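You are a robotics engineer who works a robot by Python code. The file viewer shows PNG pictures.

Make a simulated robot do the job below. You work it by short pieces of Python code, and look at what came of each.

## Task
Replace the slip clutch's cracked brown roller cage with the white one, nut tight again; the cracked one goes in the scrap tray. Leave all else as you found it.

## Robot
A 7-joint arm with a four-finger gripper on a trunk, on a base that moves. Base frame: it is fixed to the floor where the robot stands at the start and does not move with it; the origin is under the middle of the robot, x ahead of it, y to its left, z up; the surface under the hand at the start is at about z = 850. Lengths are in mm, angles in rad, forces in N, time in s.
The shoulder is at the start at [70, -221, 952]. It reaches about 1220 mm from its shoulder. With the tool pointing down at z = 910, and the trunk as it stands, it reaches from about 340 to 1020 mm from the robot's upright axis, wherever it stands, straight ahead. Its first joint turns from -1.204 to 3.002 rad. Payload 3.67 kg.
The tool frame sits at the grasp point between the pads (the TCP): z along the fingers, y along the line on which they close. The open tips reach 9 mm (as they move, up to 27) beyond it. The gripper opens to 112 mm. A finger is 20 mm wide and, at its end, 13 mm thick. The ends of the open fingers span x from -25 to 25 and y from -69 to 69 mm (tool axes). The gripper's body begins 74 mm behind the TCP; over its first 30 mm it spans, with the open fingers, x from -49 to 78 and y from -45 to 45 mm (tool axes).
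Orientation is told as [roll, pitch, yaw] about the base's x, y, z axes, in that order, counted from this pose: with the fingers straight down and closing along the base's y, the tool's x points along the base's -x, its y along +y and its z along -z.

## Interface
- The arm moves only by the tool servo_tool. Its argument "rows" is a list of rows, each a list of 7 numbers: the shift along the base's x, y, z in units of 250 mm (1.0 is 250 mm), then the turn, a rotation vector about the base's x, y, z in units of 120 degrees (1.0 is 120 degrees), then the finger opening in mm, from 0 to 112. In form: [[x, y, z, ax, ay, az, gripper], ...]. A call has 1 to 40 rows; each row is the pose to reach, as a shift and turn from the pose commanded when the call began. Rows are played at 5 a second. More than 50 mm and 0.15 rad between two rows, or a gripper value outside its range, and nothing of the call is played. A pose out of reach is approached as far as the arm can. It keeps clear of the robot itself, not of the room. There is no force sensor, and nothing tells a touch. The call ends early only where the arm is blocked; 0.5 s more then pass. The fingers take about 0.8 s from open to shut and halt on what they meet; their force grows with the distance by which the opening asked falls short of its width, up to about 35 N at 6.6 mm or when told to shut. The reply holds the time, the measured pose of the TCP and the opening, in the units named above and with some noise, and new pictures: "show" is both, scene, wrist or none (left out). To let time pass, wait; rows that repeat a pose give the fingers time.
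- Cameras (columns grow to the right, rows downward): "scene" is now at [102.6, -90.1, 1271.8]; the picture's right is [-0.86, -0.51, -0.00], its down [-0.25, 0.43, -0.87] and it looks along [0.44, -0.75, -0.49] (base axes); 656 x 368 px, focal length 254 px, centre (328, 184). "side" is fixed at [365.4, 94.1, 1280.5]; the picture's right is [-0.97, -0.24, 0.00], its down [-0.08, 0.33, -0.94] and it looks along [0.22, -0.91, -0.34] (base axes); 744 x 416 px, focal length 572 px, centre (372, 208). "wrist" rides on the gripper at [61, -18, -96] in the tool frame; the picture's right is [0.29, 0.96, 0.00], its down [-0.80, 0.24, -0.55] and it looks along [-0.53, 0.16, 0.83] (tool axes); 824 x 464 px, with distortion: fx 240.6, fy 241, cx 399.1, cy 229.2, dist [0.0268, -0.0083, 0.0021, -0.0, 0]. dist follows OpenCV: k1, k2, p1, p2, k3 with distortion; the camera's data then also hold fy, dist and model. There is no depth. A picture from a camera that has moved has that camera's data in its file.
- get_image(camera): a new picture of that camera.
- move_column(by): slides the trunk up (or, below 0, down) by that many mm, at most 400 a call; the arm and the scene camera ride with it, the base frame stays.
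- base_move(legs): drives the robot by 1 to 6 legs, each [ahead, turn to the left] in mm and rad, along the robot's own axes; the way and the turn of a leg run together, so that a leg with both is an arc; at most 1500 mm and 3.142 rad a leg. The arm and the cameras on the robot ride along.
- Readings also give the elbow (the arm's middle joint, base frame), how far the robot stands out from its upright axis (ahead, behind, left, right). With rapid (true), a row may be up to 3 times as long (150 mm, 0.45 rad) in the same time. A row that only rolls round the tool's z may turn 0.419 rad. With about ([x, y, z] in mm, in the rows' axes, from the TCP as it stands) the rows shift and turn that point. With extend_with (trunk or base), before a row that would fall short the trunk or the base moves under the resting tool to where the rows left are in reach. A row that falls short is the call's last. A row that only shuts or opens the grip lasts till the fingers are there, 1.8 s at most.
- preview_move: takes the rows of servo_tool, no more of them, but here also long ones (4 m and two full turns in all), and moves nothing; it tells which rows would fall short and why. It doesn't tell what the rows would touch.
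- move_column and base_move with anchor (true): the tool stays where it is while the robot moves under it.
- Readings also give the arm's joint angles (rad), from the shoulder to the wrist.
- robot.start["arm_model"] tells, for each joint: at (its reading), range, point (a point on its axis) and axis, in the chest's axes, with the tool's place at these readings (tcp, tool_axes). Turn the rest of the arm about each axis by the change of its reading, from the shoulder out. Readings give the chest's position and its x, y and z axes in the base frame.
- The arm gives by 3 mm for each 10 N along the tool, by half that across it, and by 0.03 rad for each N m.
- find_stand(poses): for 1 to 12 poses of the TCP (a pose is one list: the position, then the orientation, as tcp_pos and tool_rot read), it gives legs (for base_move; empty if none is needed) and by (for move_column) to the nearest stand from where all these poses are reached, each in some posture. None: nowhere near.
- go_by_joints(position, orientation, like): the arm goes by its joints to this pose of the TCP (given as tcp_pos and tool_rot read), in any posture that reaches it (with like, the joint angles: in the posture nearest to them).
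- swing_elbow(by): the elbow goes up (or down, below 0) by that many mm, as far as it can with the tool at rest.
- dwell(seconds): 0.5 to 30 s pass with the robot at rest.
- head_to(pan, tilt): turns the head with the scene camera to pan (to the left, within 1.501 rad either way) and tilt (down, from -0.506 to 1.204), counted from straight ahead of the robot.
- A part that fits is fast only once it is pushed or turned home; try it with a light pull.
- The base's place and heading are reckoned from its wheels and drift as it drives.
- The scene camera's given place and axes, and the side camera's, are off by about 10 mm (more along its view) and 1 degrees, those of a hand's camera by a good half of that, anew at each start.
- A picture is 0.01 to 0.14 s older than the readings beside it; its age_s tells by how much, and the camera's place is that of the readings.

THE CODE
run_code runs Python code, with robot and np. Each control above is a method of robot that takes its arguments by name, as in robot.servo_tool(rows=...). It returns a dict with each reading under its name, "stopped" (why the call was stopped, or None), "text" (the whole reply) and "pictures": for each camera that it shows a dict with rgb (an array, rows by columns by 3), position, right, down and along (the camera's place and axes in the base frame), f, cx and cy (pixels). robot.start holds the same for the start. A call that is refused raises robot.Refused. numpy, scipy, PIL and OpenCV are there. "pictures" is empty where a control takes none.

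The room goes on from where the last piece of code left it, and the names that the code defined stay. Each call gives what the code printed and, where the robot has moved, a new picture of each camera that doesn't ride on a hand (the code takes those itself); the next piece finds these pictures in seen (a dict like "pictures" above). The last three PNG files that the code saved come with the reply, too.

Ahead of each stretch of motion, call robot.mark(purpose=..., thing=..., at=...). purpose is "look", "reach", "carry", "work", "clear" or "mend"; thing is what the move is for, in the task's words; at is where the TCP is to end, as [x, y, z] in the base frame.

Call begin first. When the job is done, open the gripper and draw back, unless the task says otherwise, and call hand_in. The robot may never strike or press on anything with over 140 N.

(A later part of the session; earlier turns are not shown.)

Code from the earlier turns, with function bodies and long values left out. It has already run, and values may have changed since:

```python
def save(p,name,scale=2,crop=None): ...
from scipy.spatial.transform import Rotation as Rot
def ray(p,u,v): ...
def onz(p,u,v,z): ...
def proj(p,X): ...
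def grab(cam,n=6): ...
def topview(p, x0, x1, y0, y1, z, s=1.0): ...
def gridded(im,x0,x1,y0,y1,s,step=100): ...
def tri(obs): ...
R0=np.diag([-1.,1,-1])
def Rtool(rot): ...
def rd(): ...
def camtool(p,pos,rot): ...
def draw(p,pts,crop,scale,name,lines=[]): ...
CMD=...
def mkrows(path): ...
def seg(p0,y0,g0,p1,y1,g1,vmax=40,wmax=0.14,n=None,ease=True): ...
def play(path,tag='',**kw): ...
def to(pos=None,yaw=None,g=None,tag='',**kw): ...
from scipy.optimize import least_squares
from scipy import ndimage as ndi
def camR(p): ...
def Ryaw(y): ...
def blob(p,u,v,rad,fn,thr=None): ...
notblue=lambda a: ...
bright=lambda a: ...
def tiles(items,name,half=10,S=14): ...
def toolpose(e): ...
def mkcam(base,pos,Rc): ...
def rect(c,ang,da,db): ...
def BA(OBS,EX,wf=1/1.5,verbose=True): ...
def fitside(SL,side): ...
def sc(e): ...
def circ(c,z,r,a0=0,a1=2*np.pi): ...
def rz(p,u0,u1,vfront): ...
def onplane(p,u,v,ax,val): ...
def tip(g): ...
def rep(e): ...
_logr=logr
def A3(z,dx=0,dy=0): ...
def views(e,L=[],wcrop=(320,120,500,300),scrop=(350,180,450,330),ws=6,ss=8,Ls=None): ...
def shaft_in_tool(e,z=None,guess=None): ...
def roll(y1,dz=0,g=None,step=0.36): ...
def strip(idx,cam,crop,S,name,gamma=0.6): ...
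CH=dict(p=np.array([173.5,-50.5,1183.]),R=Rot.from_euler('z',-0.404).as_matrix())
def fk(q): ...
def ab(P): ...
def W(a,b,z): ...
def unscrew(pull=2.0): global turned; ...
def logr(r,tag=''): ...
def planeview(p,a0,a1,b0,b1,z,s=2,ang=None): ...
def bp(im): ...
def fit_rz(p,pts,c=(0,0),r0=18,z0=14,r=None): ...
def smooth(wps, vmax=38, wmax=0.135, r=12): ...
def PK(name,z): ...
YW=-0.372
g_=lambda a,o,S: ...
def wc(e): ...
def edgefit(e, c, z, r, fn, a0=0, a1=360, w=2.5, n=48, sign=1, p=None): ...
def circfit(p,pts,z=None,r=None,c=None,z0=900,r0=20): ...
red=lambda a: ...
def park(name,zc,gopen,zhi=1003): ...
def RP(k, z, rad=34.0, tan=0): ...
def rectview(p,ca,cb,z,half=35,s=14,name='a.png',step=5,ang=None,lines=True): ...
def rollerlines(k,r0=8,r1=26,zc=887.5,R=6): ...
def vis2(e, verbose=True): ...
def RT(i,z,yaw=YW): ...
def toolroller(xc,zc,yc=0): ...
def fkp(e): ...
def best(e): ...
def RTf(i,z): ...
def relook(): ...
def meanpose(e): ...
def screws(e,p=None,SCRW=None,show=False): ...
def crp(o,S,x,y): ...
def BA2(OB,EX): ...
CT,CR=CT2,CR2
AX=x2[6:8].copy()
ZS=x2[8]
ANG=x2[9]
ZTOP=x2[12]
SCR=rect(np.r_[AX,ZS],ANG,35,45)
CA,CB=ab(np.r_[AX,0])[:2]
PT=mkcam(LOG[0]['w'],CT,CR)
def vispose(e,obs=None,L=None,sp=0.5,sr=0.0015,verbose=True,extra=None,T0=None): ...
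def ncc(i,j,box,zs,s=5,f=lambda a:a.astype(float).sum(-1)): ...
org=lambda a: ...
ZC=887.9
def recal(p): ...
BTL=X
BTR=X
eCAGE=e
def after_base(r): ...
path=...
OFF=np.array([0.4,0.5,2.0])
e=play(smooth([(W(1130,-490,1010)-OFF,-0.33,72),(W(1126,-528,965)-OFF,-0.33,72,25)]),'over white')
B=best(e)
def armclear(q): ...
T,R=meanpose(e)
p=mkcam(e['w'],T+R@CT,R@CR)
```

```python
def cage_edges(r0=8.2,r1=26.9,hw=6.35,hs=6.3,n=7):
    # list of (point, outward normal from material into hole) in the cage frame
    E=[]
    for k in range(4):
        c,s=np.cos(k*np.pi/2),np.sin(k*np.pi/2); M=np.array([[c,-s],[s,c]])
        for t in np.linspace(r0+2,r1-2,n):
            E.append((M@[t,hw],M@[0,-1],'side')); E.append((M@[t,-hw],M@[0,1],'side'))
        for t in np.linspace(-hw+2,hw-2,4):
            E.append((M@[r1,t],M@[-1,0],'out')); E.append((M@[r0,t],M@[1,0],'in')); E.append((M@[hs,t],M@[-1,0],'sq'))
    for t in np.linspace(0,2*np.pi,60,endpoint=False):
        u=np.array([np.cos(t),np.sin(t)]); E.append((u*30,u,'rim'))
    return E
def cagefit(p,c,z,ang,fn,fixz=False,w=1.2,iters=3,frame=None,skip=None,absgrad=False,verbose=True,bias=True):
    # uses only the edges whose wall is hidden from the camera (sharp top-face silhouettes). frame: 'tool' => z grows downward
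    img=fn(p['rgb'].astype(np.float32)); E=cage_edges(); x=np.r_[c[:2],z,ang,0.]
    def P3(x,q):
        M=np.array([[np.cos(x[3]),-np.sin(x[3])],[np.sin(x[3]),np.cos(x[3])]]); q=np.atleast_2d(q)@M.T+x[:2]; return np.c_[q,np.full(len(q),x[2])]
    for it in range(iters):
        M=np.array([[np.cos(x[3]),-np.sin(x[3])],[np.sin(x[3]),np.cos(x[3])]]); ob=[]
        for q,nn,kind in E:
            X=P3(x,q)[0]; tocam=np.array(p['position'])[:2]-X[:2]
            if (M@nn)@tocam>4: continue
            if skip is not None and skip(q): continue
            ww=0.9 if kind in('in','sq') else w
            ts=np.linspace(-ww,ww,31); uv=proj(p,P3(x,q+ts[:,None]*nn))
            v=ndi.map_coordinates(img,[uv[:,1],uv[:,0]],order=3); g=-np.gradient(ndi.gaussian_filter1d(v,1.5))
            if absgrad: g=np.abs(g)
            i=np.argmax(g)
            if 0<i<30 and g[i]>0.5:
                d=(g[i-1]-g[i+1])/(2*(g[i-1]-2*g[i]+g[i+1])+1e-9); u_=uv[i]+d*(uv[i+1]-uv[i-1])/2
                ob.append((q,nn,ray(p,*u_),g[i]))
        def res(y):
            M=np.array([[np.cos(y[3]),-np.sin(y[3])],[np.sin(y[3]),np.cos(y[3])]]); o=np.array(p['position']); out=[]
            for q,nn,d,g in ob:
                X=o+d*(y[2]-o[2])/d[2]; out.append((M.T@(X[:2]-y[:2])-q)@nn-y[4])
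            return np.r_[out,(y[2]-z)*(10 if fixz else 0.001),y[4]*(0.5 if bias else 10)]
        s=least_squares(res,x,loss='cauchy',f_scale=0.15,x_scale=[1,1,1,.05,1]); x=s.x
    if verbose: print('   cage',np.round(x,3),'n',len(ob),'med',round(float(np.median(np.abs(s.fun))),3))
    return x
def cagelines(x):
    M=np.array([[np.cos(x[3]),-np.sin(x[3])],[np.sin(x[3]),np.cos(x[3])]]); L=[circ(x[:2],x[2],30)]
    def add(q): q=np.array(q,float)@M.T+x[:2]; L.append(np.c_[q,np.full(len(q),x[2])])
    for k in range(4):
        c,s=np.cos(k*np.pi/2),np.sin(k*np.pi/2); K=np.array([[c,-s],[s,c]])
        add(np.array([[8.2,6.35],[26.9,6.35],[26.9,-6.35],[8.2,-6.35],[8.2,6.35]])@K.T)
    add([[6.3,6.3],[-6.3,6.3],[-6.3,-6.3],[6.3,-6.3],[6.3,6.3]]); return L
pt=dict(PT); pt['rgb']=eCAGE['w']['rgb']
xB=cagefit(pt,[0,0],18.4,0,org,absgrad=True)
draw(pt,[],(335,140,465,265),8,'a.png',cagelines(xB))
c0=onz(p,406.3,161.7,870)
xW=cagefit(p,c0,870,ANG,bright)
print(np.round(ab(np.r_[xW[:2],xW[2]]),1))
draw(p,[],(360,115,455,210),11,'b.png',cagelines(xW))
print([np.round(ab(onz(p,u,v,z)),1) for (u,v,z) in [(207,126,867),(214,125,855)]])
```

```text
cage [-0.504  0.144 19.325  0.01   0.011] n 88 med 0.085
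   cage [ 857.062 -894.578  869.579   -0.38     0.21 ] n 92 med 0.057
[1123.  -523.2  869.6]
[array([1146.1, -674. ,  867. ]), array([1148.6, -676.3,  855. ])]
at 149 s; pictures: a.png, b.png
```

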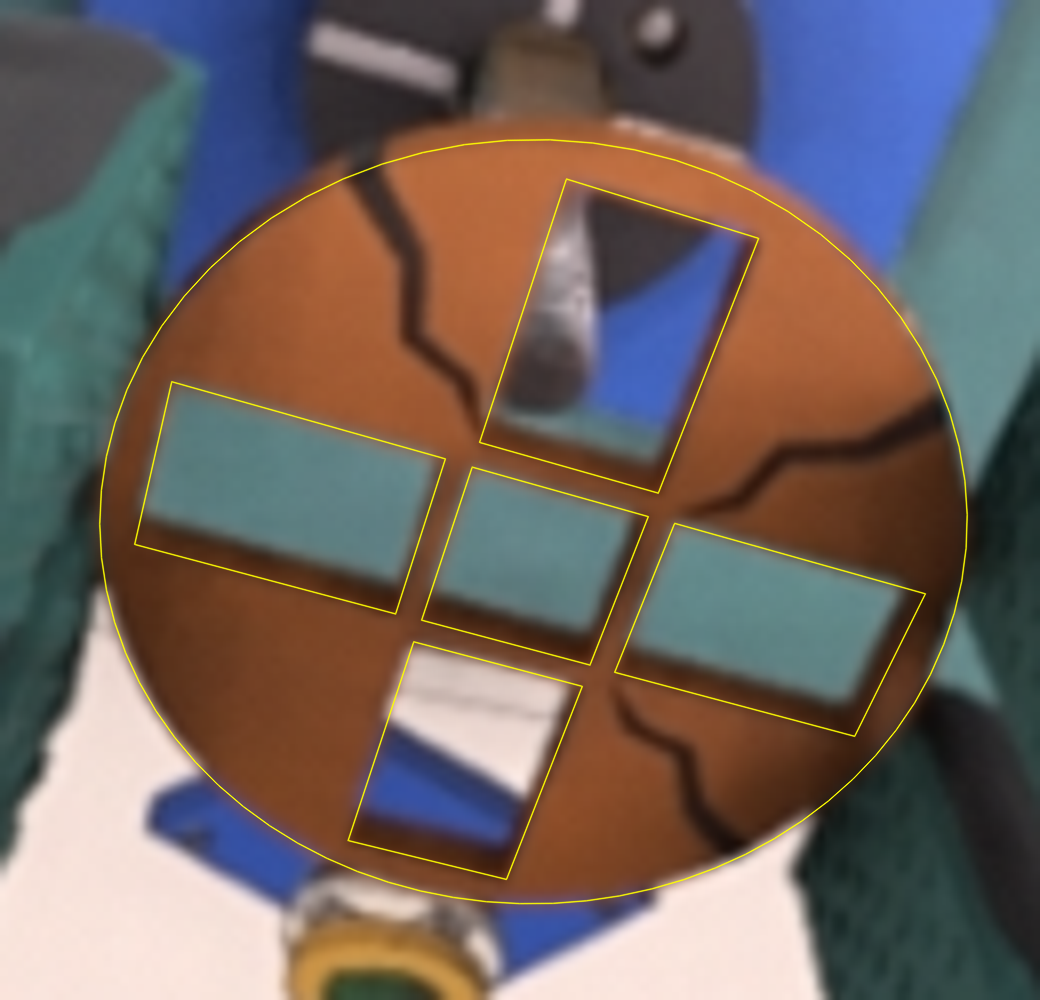

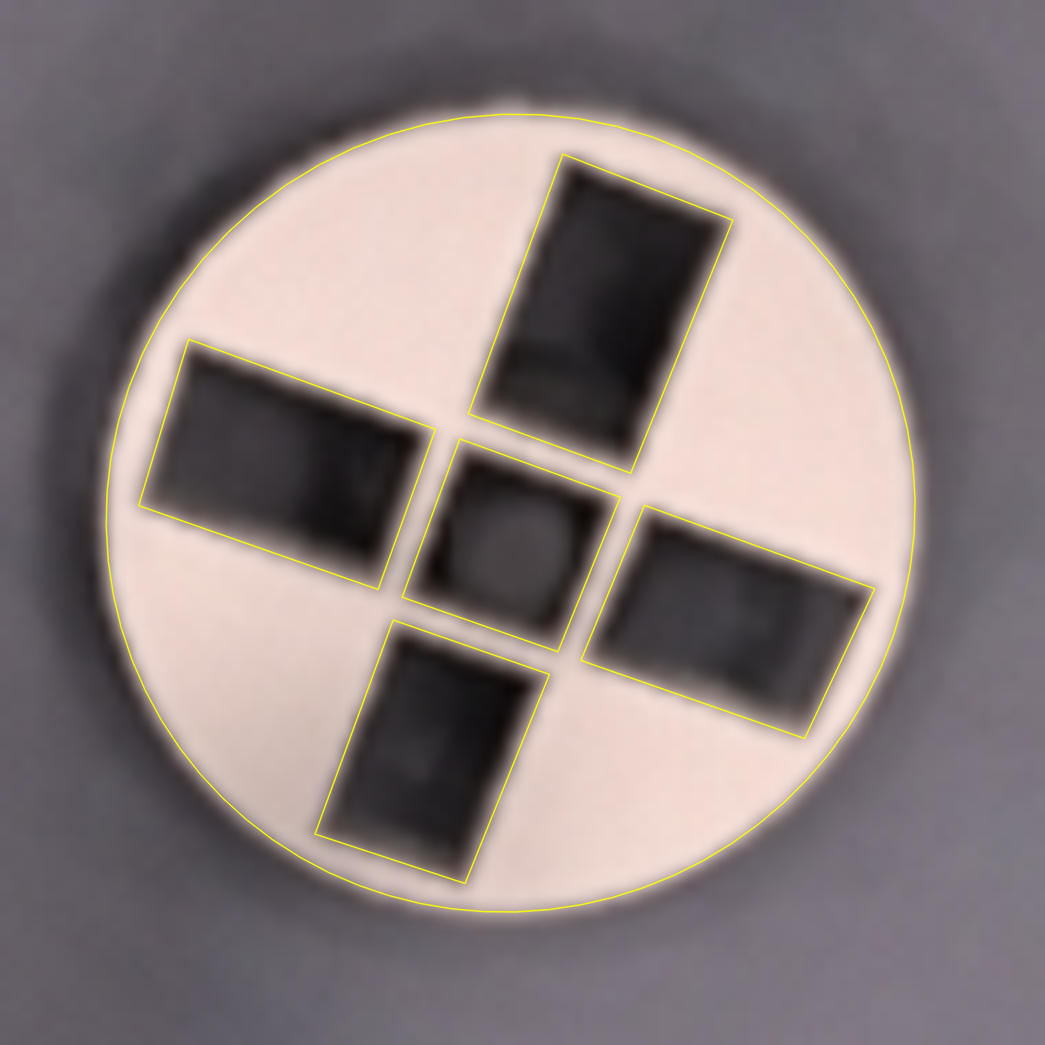

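```python
OFF=B-e['cmd']
e=play(smooth([(np.r_[xW[:2],912]-OFF,-0.384,72,20)]),'near white'); B=best(e); print('forearm',armclear(e['q']))
T,R=meanpose(e); p=mkcam(e['w'],T+R@CT,R@CR); e['vp']=p
xW2=cagefit(p,xW[:2],870,xW[3],bright,w=2.0,iters=4)
print('hand->cage',np.round(np.r_[xW2[:2],xW2[2]]-T,2),'yaw hand',Rot.from_matrix(R@R0.T).as_rotvec())
draw(p,[],(330,115,480,250),8,'b.png',cagelines(xW2))
```

```text
73 near white t 150.2 stop None cmd [ 858.1 -896.   910. ] -0.384 pos [ 856.1 -894.1  910.8] [ 0.008  0.    -0.374] g 71.4 q [ 2.18   0.476  0.049  1.306 -0.4   -0.871 -0.133]
   true [ 858.21 -895.66  911.44] dev [ 1.15 -1.08 -0.56] rot dev [ 0.0055 -0.0043  0.0086]
   elbow ab [ 741. -459. 1415.] stands out [914.0, 280.0, 300.0, 570.0]
   best [ 857.59 -894.5   911.27] ab [406.31 -94.92 911.27] dev [ 0.53  0.07 -0.73]
forearm 119.7
   cage [ 858.135 -894.071  869.496   -0.38     0.17 ] n 88 med 0.045
hand->cage [  0.55   0.43 -41.78] yaw hand [ 0.00709072 -0.00236027 -0.37468873]
at 150 s; pictures: scene, side, b.png
```

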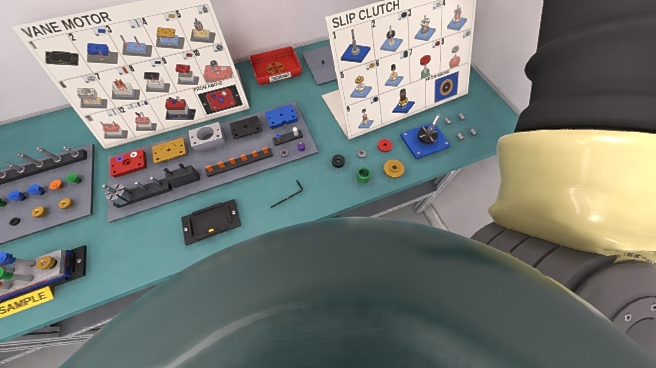

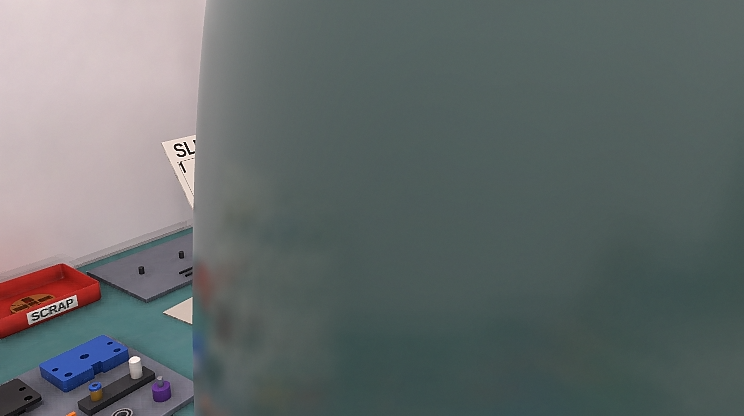

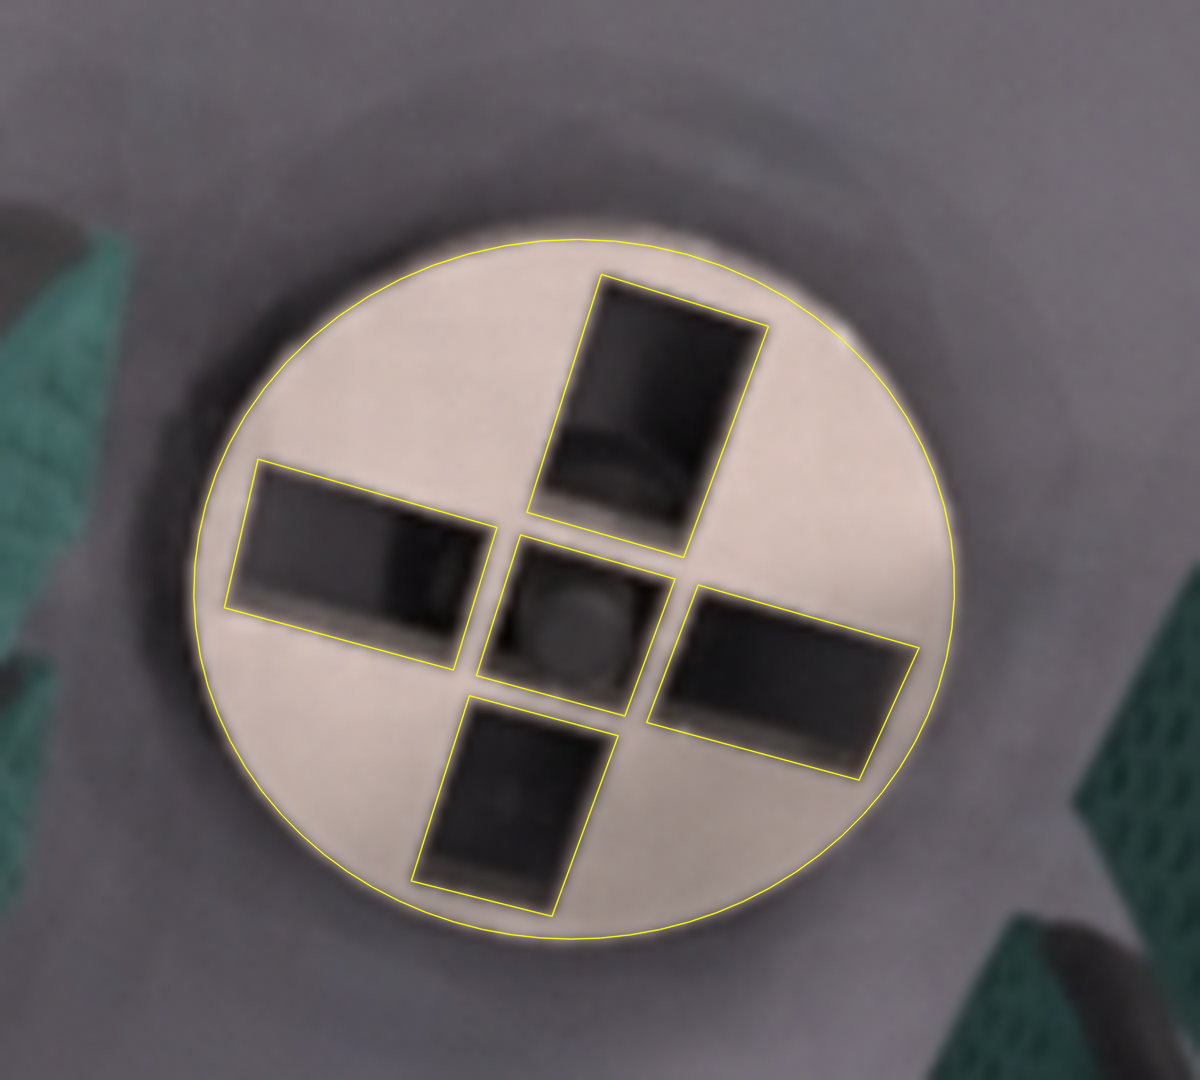

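```python
p0=CMD['pos']+[0.3,0.4,-23.2]; yw=-0.386
e=play(smooth([(p0,yw,68,10)]),'at white'); best(e); print('forearm',armclear(e['q']))
e=play([(p0,yw,63),(p0,yw,0)],'grip white'); best(e)
robot.mark(purpose='carry',thing='white roller cage to the clutch',at=[513,-659,907])
e=play(smooth([(p0+[0,0,14],yw,0,6),(p0+[0,0,60],yw,0,22)]),'white lifted'); best(e)
pt=dict(PT); pt['rgb']=e['w']['rgb']
xH=cagefit(pt,[0,0],18.8,0,bright,absgrad=True)
draw(pt,[],(335,140,465,265),8,'a.png',cagelines(xH))
```

```text
74 at white t 151.2 stop None cmd [ 858.4 -895.6  886.8] -0.386 pos [ 857.6 -894.1  887.5] [ 0.006  0.003 -0.383] g 67.5 q [ 2.145  0.475  0.054  1.295 -0.393 -0.848 -0.126]
   true [ 858.92 -895.03  888.53] dev [ 1.56 -0.86 -0.27] rot dev [ 0.0089 -0.0029  0.0012]
   elbow ab [ 745. -457. 1404.] stands out [917.0, 280.0, 300.0, 567.0]
   best [ 858.97 -894.25  888.3 ] ab [407.51 -94.18 888.3 ] dev [ 1.61 -0.07 -0.5 ]
forearm 106.2
75 grip white t 152.6 stop None cmd [ 858.4 -895.6  886.8] -0.386 pos [ 858.  -893.3  888.6] [ 0.005  0.003 -0.385] g 58.9 q [ 2.145  0.473  0.052  1.295 -0.393 -0.85  -0.126]
   true [ 858.19 -893.51  888.22] dev [ 0.83  0.67 -0.58] rot dev [0.0078 0.0005 0.0016]
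   elbow ab [ 749. -456. 1404.] stands out [917.0, 280.0, 300.0, 562.0]
   best [ 858.69 -893.46  888.58] ab [406.96 -93.54 888.58] dev [ 1.33  0.72 -0.22]
76 white lifted t 154.1 stop None cmd [ 858.4 -895.6  946.8] -0.386 pos [ 857.6 -892.1  948.4] [ 0.005  0.005 -0.385] g 58.9 q [ 2.227  0.475  0.047  1.309 -0.407 -0.918 -0.115]
   true [ 858.06 -896.19  950.65] dev [ 0.69 -2.02  1.85] rot dev [0.0053 0.0019 0.001 ]
   elbow ab [ 727. -459. 1434.] stands out [915.0, 280.0, 300.0, 561.0]
   best [ 857.99 -893.97  948.78] ab [406.49 -94.28 948.78] dev [ 0.62  0.2  -0.02]
   cage [ 0.165  0.093 18.412 -0.001  0.085] n 89 med 0.064
at 154 s; pictures: scene, side, a.png
```

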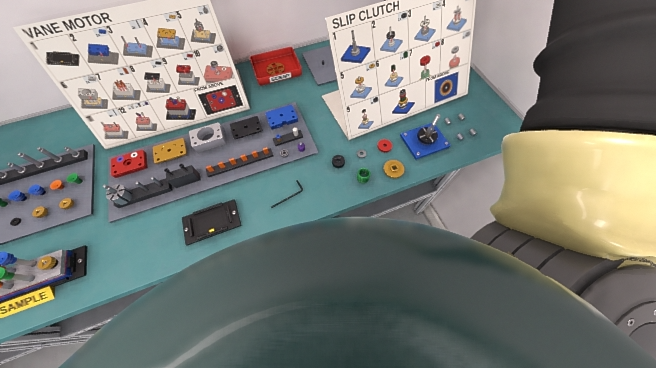

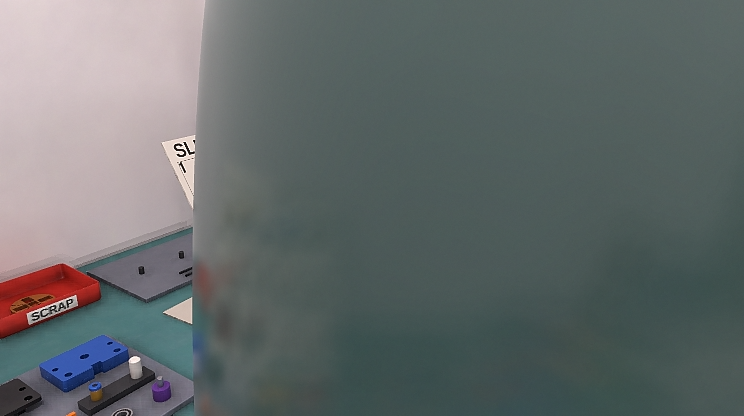

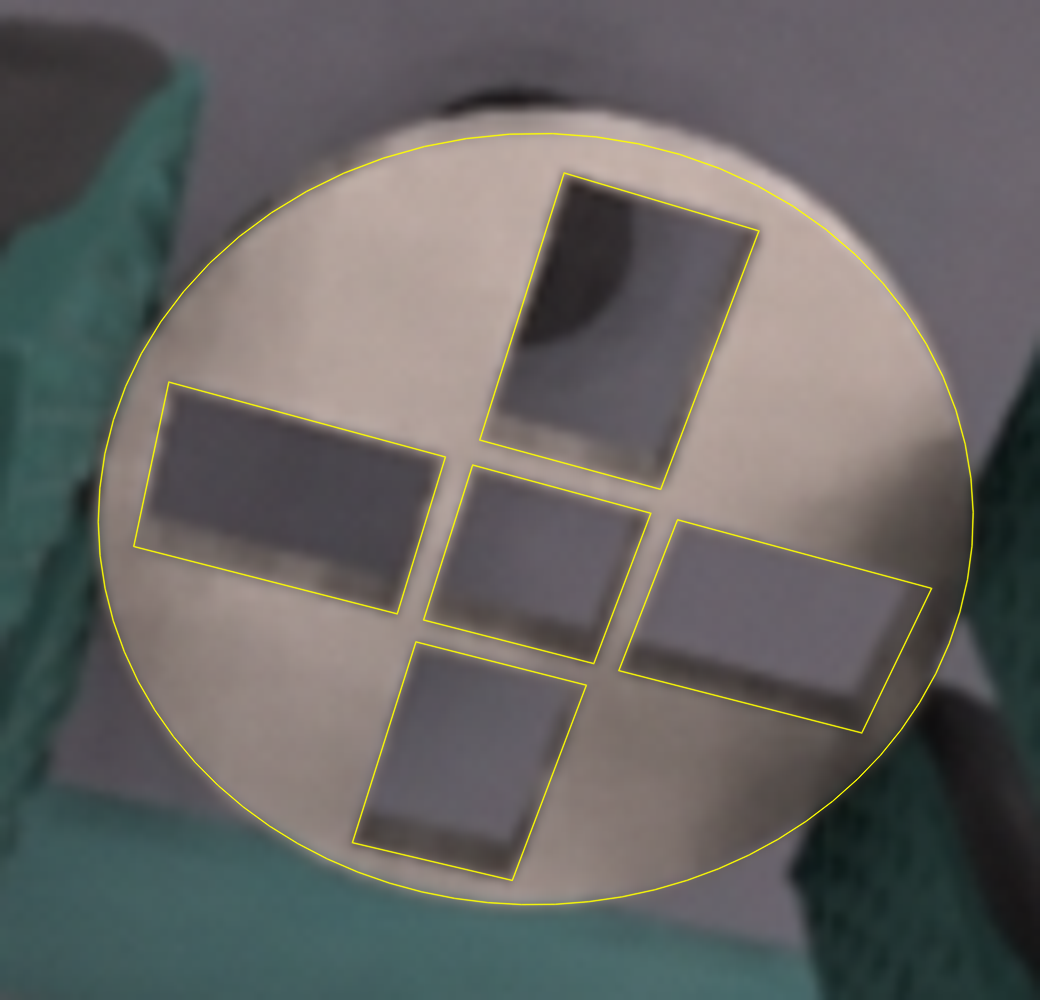

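```python
OFF=np.array([0.4,0.5,1.5])
e=play(smooth([(W(1118,-518,1130)-OFF,yw,0),(W(1085,-508,1170)-OFF,yw,0),(W(900,-455,1170)-OFF,-0.375,0),(W(832,-433,1100)-OFF,-0.372,0),(W(819,-429,1022)-OFF,-0.372,0,28)]),'before board'); best(e)
CMD1=dict(CMD); h1=CH['R'].copy()
r=robot.base_move(legs=[[-102,0]]); print(r['text'])
T,f=after_base(r)
CMD['pos']=(T+np.array(r['tcp_pos']))/2-OFF; CMD['pos'][2]=CMD1['pos'][2]
e=logr(r,'base back'); screws(e,show=True); vispose(e,sp=4,sr=0.004)
views(e,[circ(AX,882.9,27),circ(AX,ZTOP,4)]+[circ(X,ZS,4) for X in SCR],wcrop=(325,80,485,280),ws=6,Ls=[],scrop=(360,180,440,325),ss=8)
```

```text
77 before board t 158.5 stop None cmd [ 607.5 -697.1 1020.5] -0.372 pos [ 607.7 -697.5 1022.5] [ 0.006  0.    -0.367] g 58.9 q [ 2.829  0.424 -0.234  2.185 -0.559 -0.611  0.073]
   true [ 608.27 -698.52 1023.36] dev [ 0.41 -1.88  1.36] rot dev [ 0.0064 -0.0046  0.0024]
   elbow ab [ 519. -435. 1618.] stands out [609.0, 280.0, 300.0, 525.0]
   best [ 608.47 -698.09 1022.65] ab [ 102.94   -2.13 1022.65] dev [ 0.6  -1.46  0.65]
t: 160.0
tcp_pos: [516.0, -658.1, 1021.6]
tool_rot: [0.007, 0.001, -0.367]
grip_width: 58.9
joint angles: [2.829, 0.424, -0.234, 2.185, -0.559, -0.611, 0.073]
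elbow: [232.0, -557.0, 1621.1]
trunk travel left (down, up): [-630.0, 210.0]
robot x, y, heading: [174.6, -50.1, -0.398]
stands out: [608.0, 280.0, 300.0, 525.0]
chest position: [174.2, -49.7, 1182.5]
chest axes: [[0.9216, -0.3882, 0.0008], [0.3882, 0.9216, 0.0005], [-0.0009, -0.0002, 1.0]]
head pan, tilt: [-0.351, 1.098]
after base [ 516.5 -658.7 1024.3] [516.0, -658.1, 1021.6] [ 515.1 -657.  1021.8] [0.007, 0.001, -0.367] [ 0.0073 -0.0026 -0.3685]
78 base back t 160.0 stop None cmd [ 515.9 -658.9 1020.5] -0.372 pos [ 516.  -658.1 1021.6] [ 0.007  0.001 -0.367] g 58.9 q [ 2.829  0.424 -0.234  2.185 -0.559 -0.611  0.073]
   true [ 516.51 -658.73 1024.31] dev [ 0.26 -0.31  2.31] rot dev [ 0.0066 -0.0039  0.0035]
   elbow ab [ 418. -435. 1621.] stands out [608.0, 280.0, 300.0, 525.0]
   screw 0 [0.78 1.16] 4.15 True
   screw 1 [2.23 0.3 ] 7.59 False
   screw 2 [-4.19 -1.95] 5.28 False
   screw 3 [1.23 1.42] 4.28 True
   vis [0, 3] [ 514.71 -658.83 1022.96] ab [   1.33    0.48 1022.96] dev [-1.55 -0.42  0.96] rot [ 0.0066 -0.0026  0.004 ] cost 0.1
at 160 s; pictures: scene, side, a.png, b.png
```

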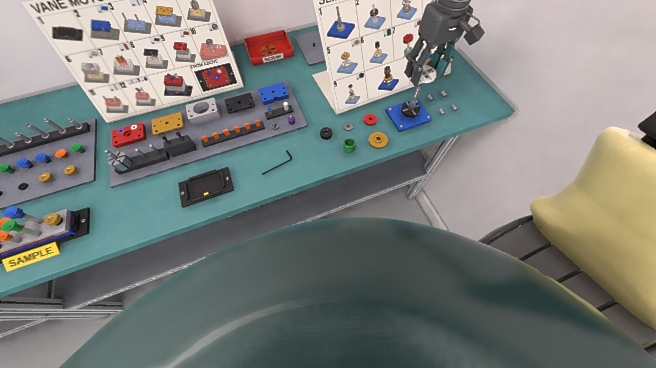

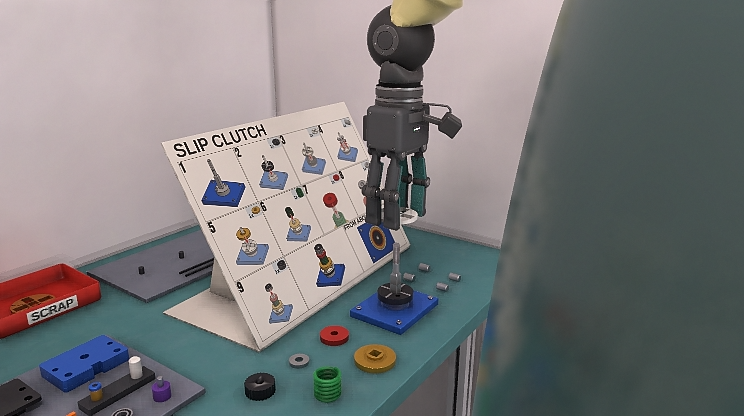

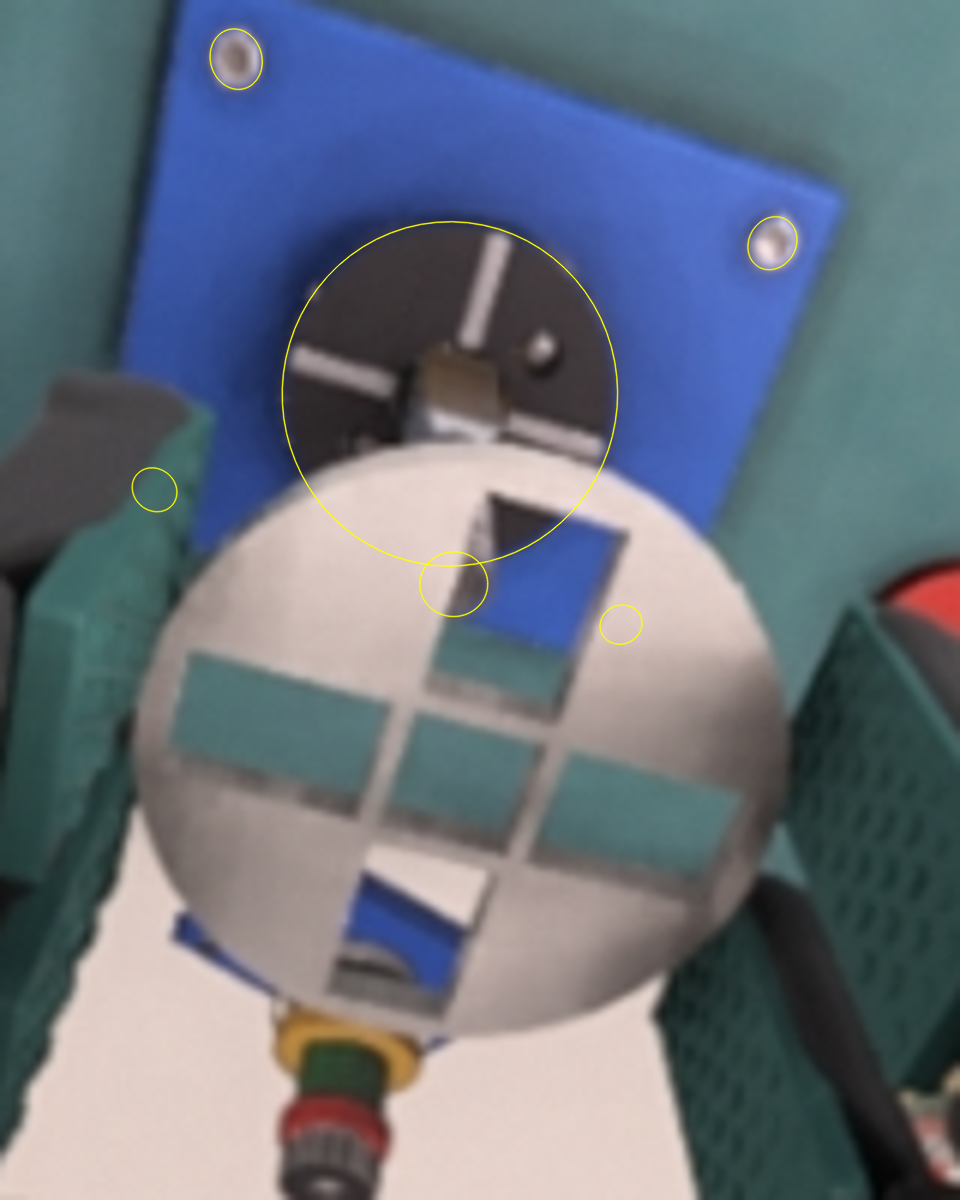

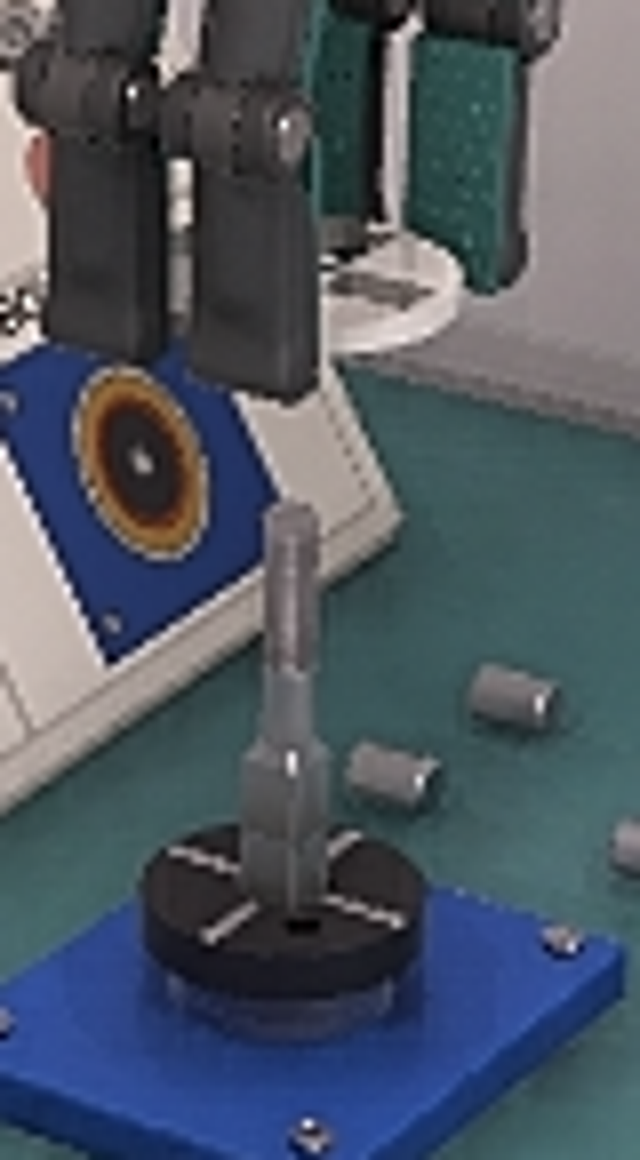

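```python
DRIFT=np.array([1.0,0.5,0.])
_meanpose=meanpose
def meanpose(e):
    T,R=_meanpose(e); return T-e.get('drift',0),R
_logr3=logr
def logr(r,tag=''):
    e=_logr(r,tag); e['so']=r['stands out']; e['elbow']=np.array(r['elbow']); e['drift']=DRIFT.copy()
    T,R=meanpose(e); print('   mean',np.round(T,2),'ab',np.round(ab(T)-[CA,CB,0],2),'dev',np.round(T-e['cmd']-OFF,2),'elbow',np.round(ab(e['elbow'])),'right',e['so'][3]); return e
OFF=np.array([-1.15,0.1,1.8])
yw=-0.379
e=play(smooth([(A3(987),yw,0,14)]),'white over shaft'); vispose(e,sp=1.5)
views(e,[circ(AX,ZTOP,4)],wcrop=(335,110,475,270),ws=7,Ls=[],scrop=(360,180,440,325),ss=8)
```

```text
79 white over shaft t 161.6 stop None cmd [ 514.4 -658.9  985.2] -0.379 pos [ 511.4 -658.1  988.6] [ 0.007  0.    -0.376] g 58.9 q [ 2.768  0.422 -0.246  2.201 -0.571 -0.532  0.086]
   mean [ 510.75 -657.96  987.87] ab [ -2.68  -0.14 987.87] dev [-2.55  0.84  0.87] elbow [ 447. -430. 1609.] right 525.0
   vis [0, 3] [ 511.54 -658.64  988.49] ab [ -1.69  -0.48 988.49] dev [-1.75  0.16  1.49] rot [ 0.0077 -0.0028  0.0024] cost 0.5
at 162 s; pictures: scene, side, a.png, b.png
```

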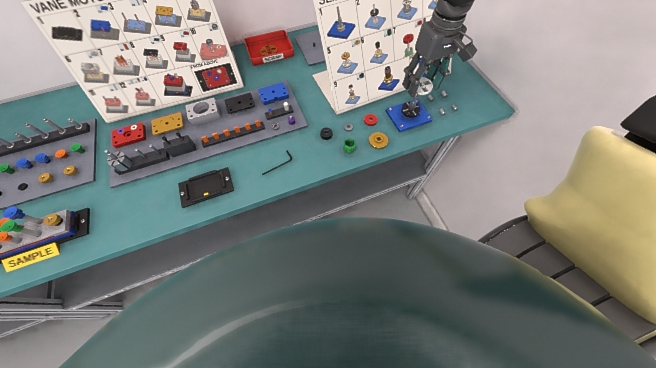

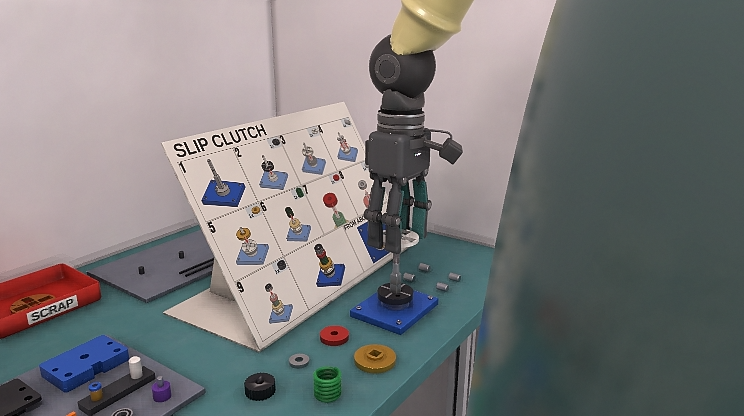

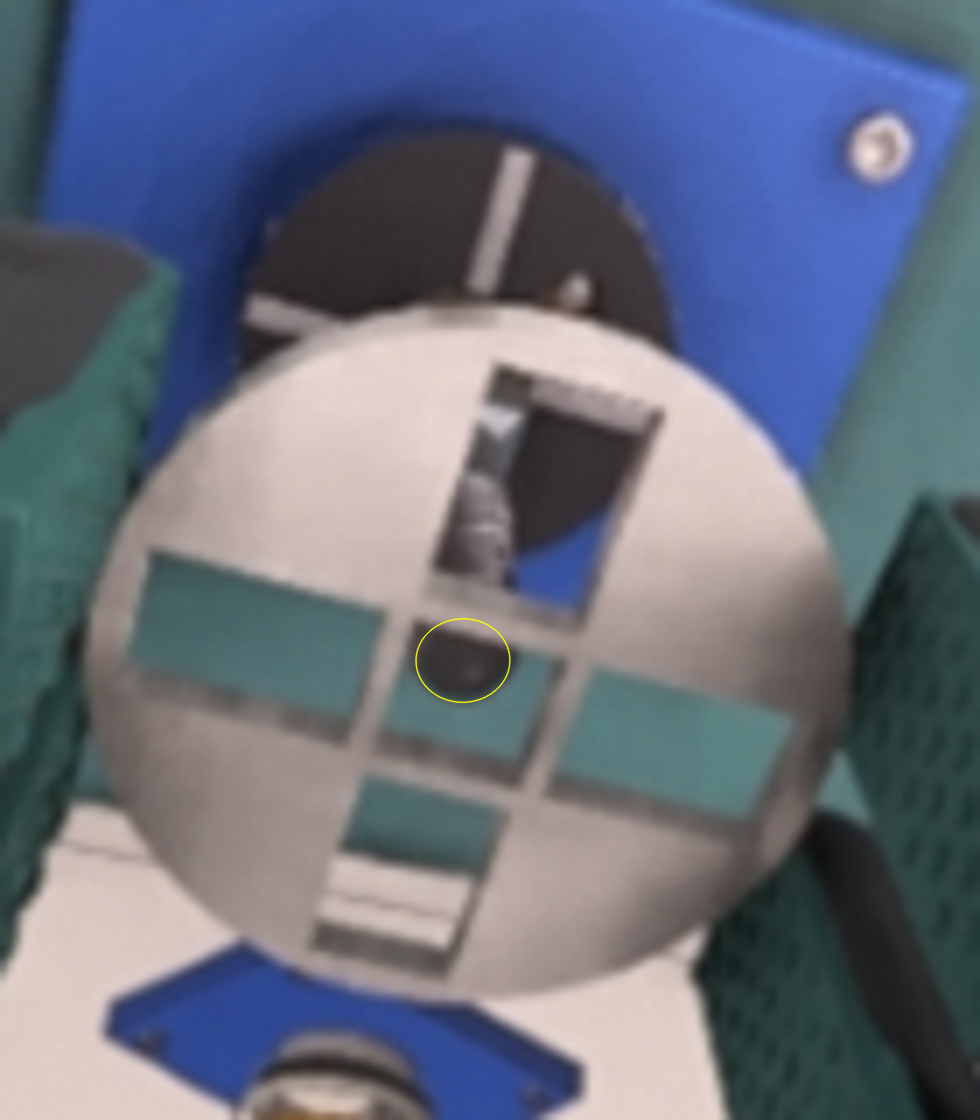

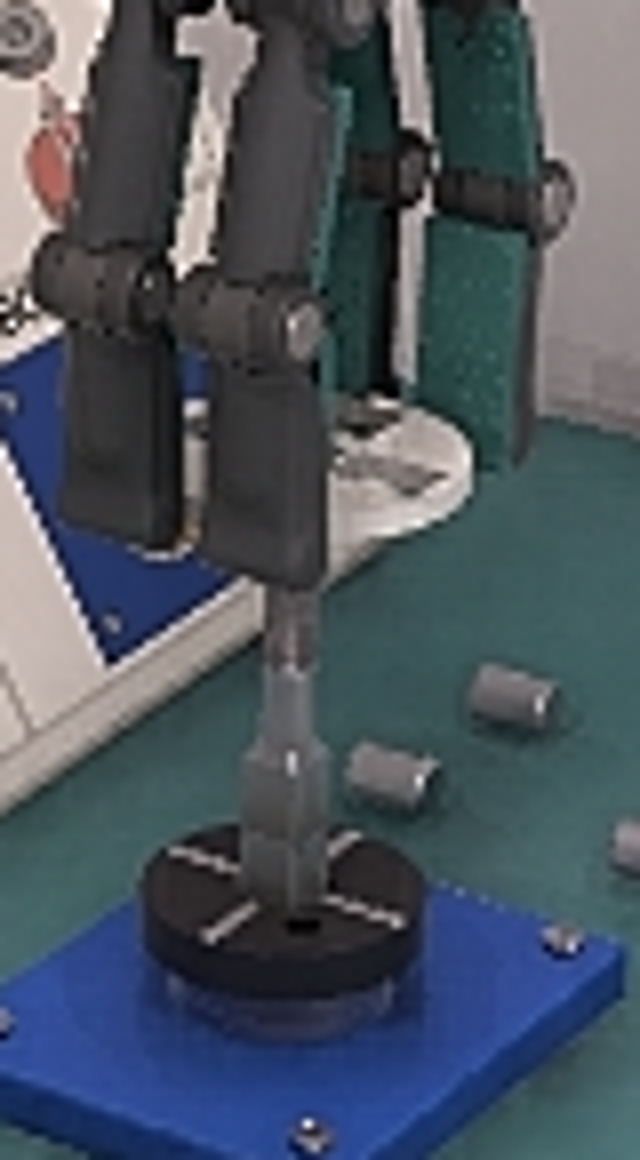

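```python
DRIFT=np.array([0.4,0.4,0.])
def corr(e,z,target=None,gain=1.0,zt=23):
    # commanded position that puts the point zt below the TCP over the target (xy), TCP at height z
    tgt=AX if target is None else np.asarray(target)[:2]
    P=e['vT']+e['vR']@np.array([0,0,zt]); d=(tgt-P[:2])*gain
    return np.r_[e['cmd'][:2]+d,z-OFF[2]]
robot.mark(purpose='work',thing='white roller cage onto the shaft',at=[513,-659,906])
p1=corr(e,985)
e=play(smooth([(p1,yw,0,3),(np.r_[p1[:2],972],yw,0,7),(np.r_[p1[:2],938],yw,0,14)]),'white on round'); vispose(e,sp=0.8)
views(e,[circ(AX,ZTOP,4)],wcrop=(335,110,475,290),ws=6,Ls=[],scrop=(360,200,440,325),ss=8)
```

```text
80 white on round t 163.2 stop None cmd [ 516.1 -659.2  938. ] -0.379 pos [ 516.4 -658.8  941.5] [ 0.007  0.    -0.376] g 58.9 q [ 2.667  0.417 -0.244  2.196 -0.585 -0.436  0.099]
   mean [ 514.54 -658.64  942.32] ab [  1.11   0.6  942.32] dev [-0.43  0.49  2.52] elbow [ 488. -431. 1587.] right 523.0
   vis [0, 3] [ 514.39 -658.97  942.2 ] ab [  1.08   0.24 942.2 ] dev [-0.59  0.17  2.4 ] rot [ 0.0063 -0.0023  0.0033] cost 0.3
at 163 s; pictures: scene, side, a.png, b.png
```

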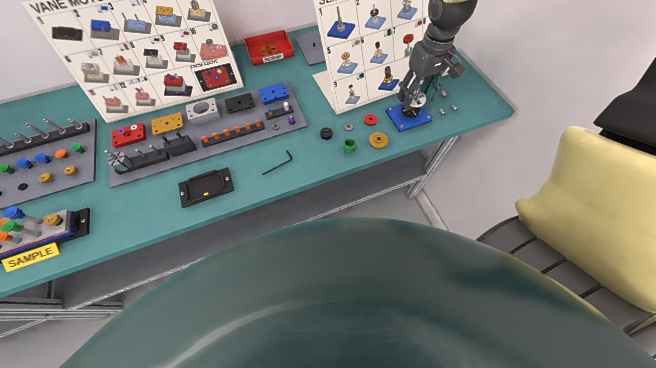

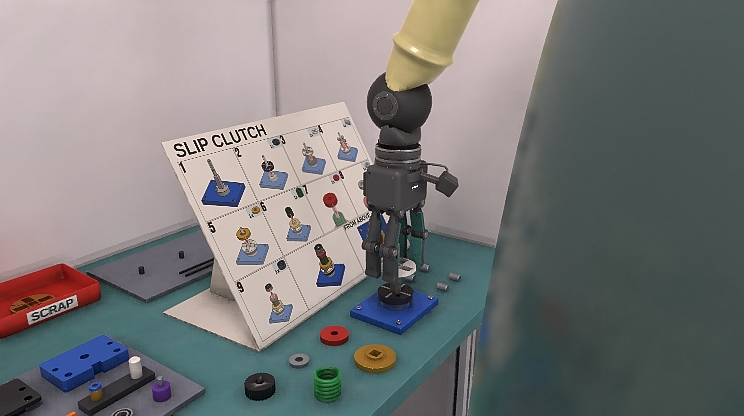

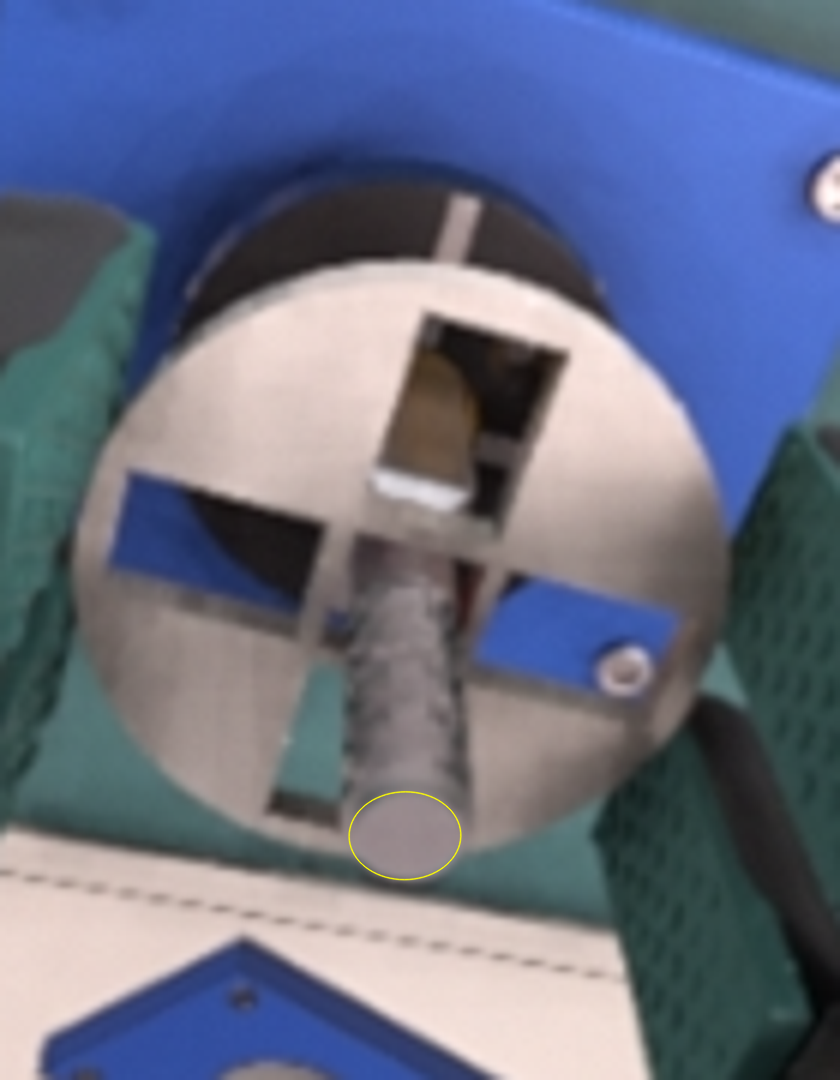

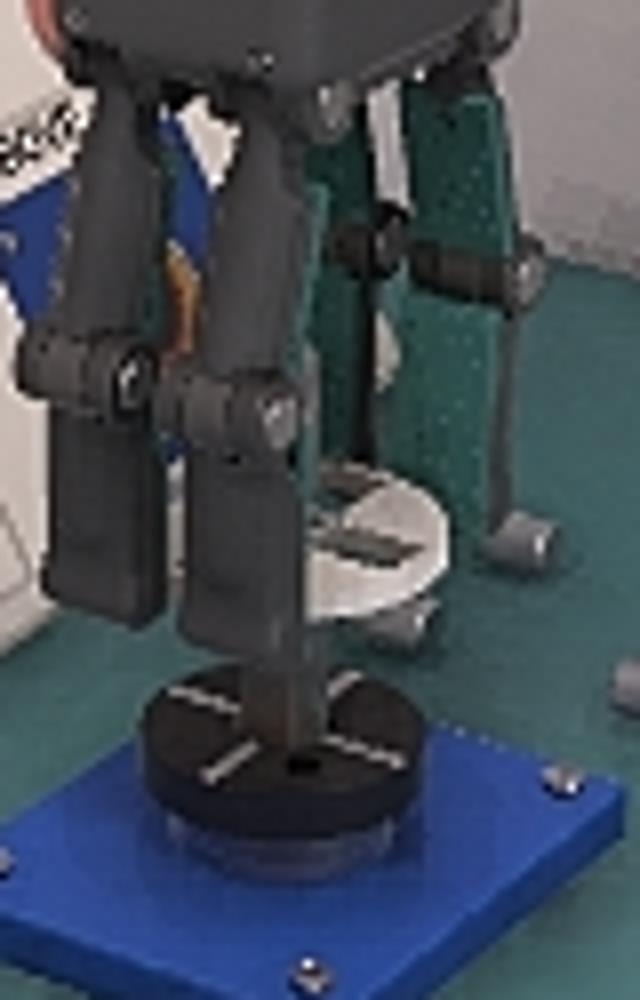

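```python
OFF[2]=3.5
p1=corr(e,938,gain=0.9)
e=play(smooth([(p1,yw,0,3),(np.r_[p1[:2],922-OFF[2]],yw,0,4)]),'white on square'); vispose(e,sp=0.8)
if abs(e['vT'][2]-922)<2.0:
    p1=corr(e,905.0,gain=0.5)
    e=play(smooth([(p1,yw,0,5)]),'white seated'); vispose(e,sp=0.8)
views(e,[circ(AX,ZC,30)],wcrop=(335,110,475,290),ws=6,Ls=[],scrop=(360,220,440,325),ss=10)
```

```text
81 white on square t 164.7 stop None cmd [ 515.1 -659.2  918.5] -0.379 pos [ 513.8 -658.5  921.4] [ 0.006  0.001 -0.374] g 58.9 q [ 2.621  0.412 -0.246  2.196 -0.59  -0.391  0.105]
   mean [ 513.14 -658.22  920.88] ab [ -0.35   0.48 920.88] dev [-0.81  0.89 -1.12] elbow [ 506. -431. 1575.] right 521.0
   vis [0, 3] [ 513.43 -658.73  921.19] ab [  0.11   0.12 921.19] dev [-0.51  0.39 -0.81] rot [ 0.0066 -0.0014  0.0039] cost 0.7
82 white seated t 165.7 stop None cmd [ 515.  -659.3  901.5] -0.379 pos [ 515.9 -658.7  906.3] [ 0.006  0.002 -0.376] g 58.9 q [ 2.587  0.41  -0.244  2.19  -0.593 -0.361  0.108]
   mean [ 514.71 -658.42  906.17] ab [  1.19   0.87 906.17] dev [0.85 0.8  1.17] elbow [ 522. -432. 1565.] right 520.0
   vis [0, 3] [ 513.96 -658.91  905.86] ab [  0.66   0.14 905.86] dev [0.1  0.32 0.86] rot [ 0.0063 -0.0008  0.003 ] cost 0.7
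at 166 s; pictures: scene, side, a.png, b.png
```

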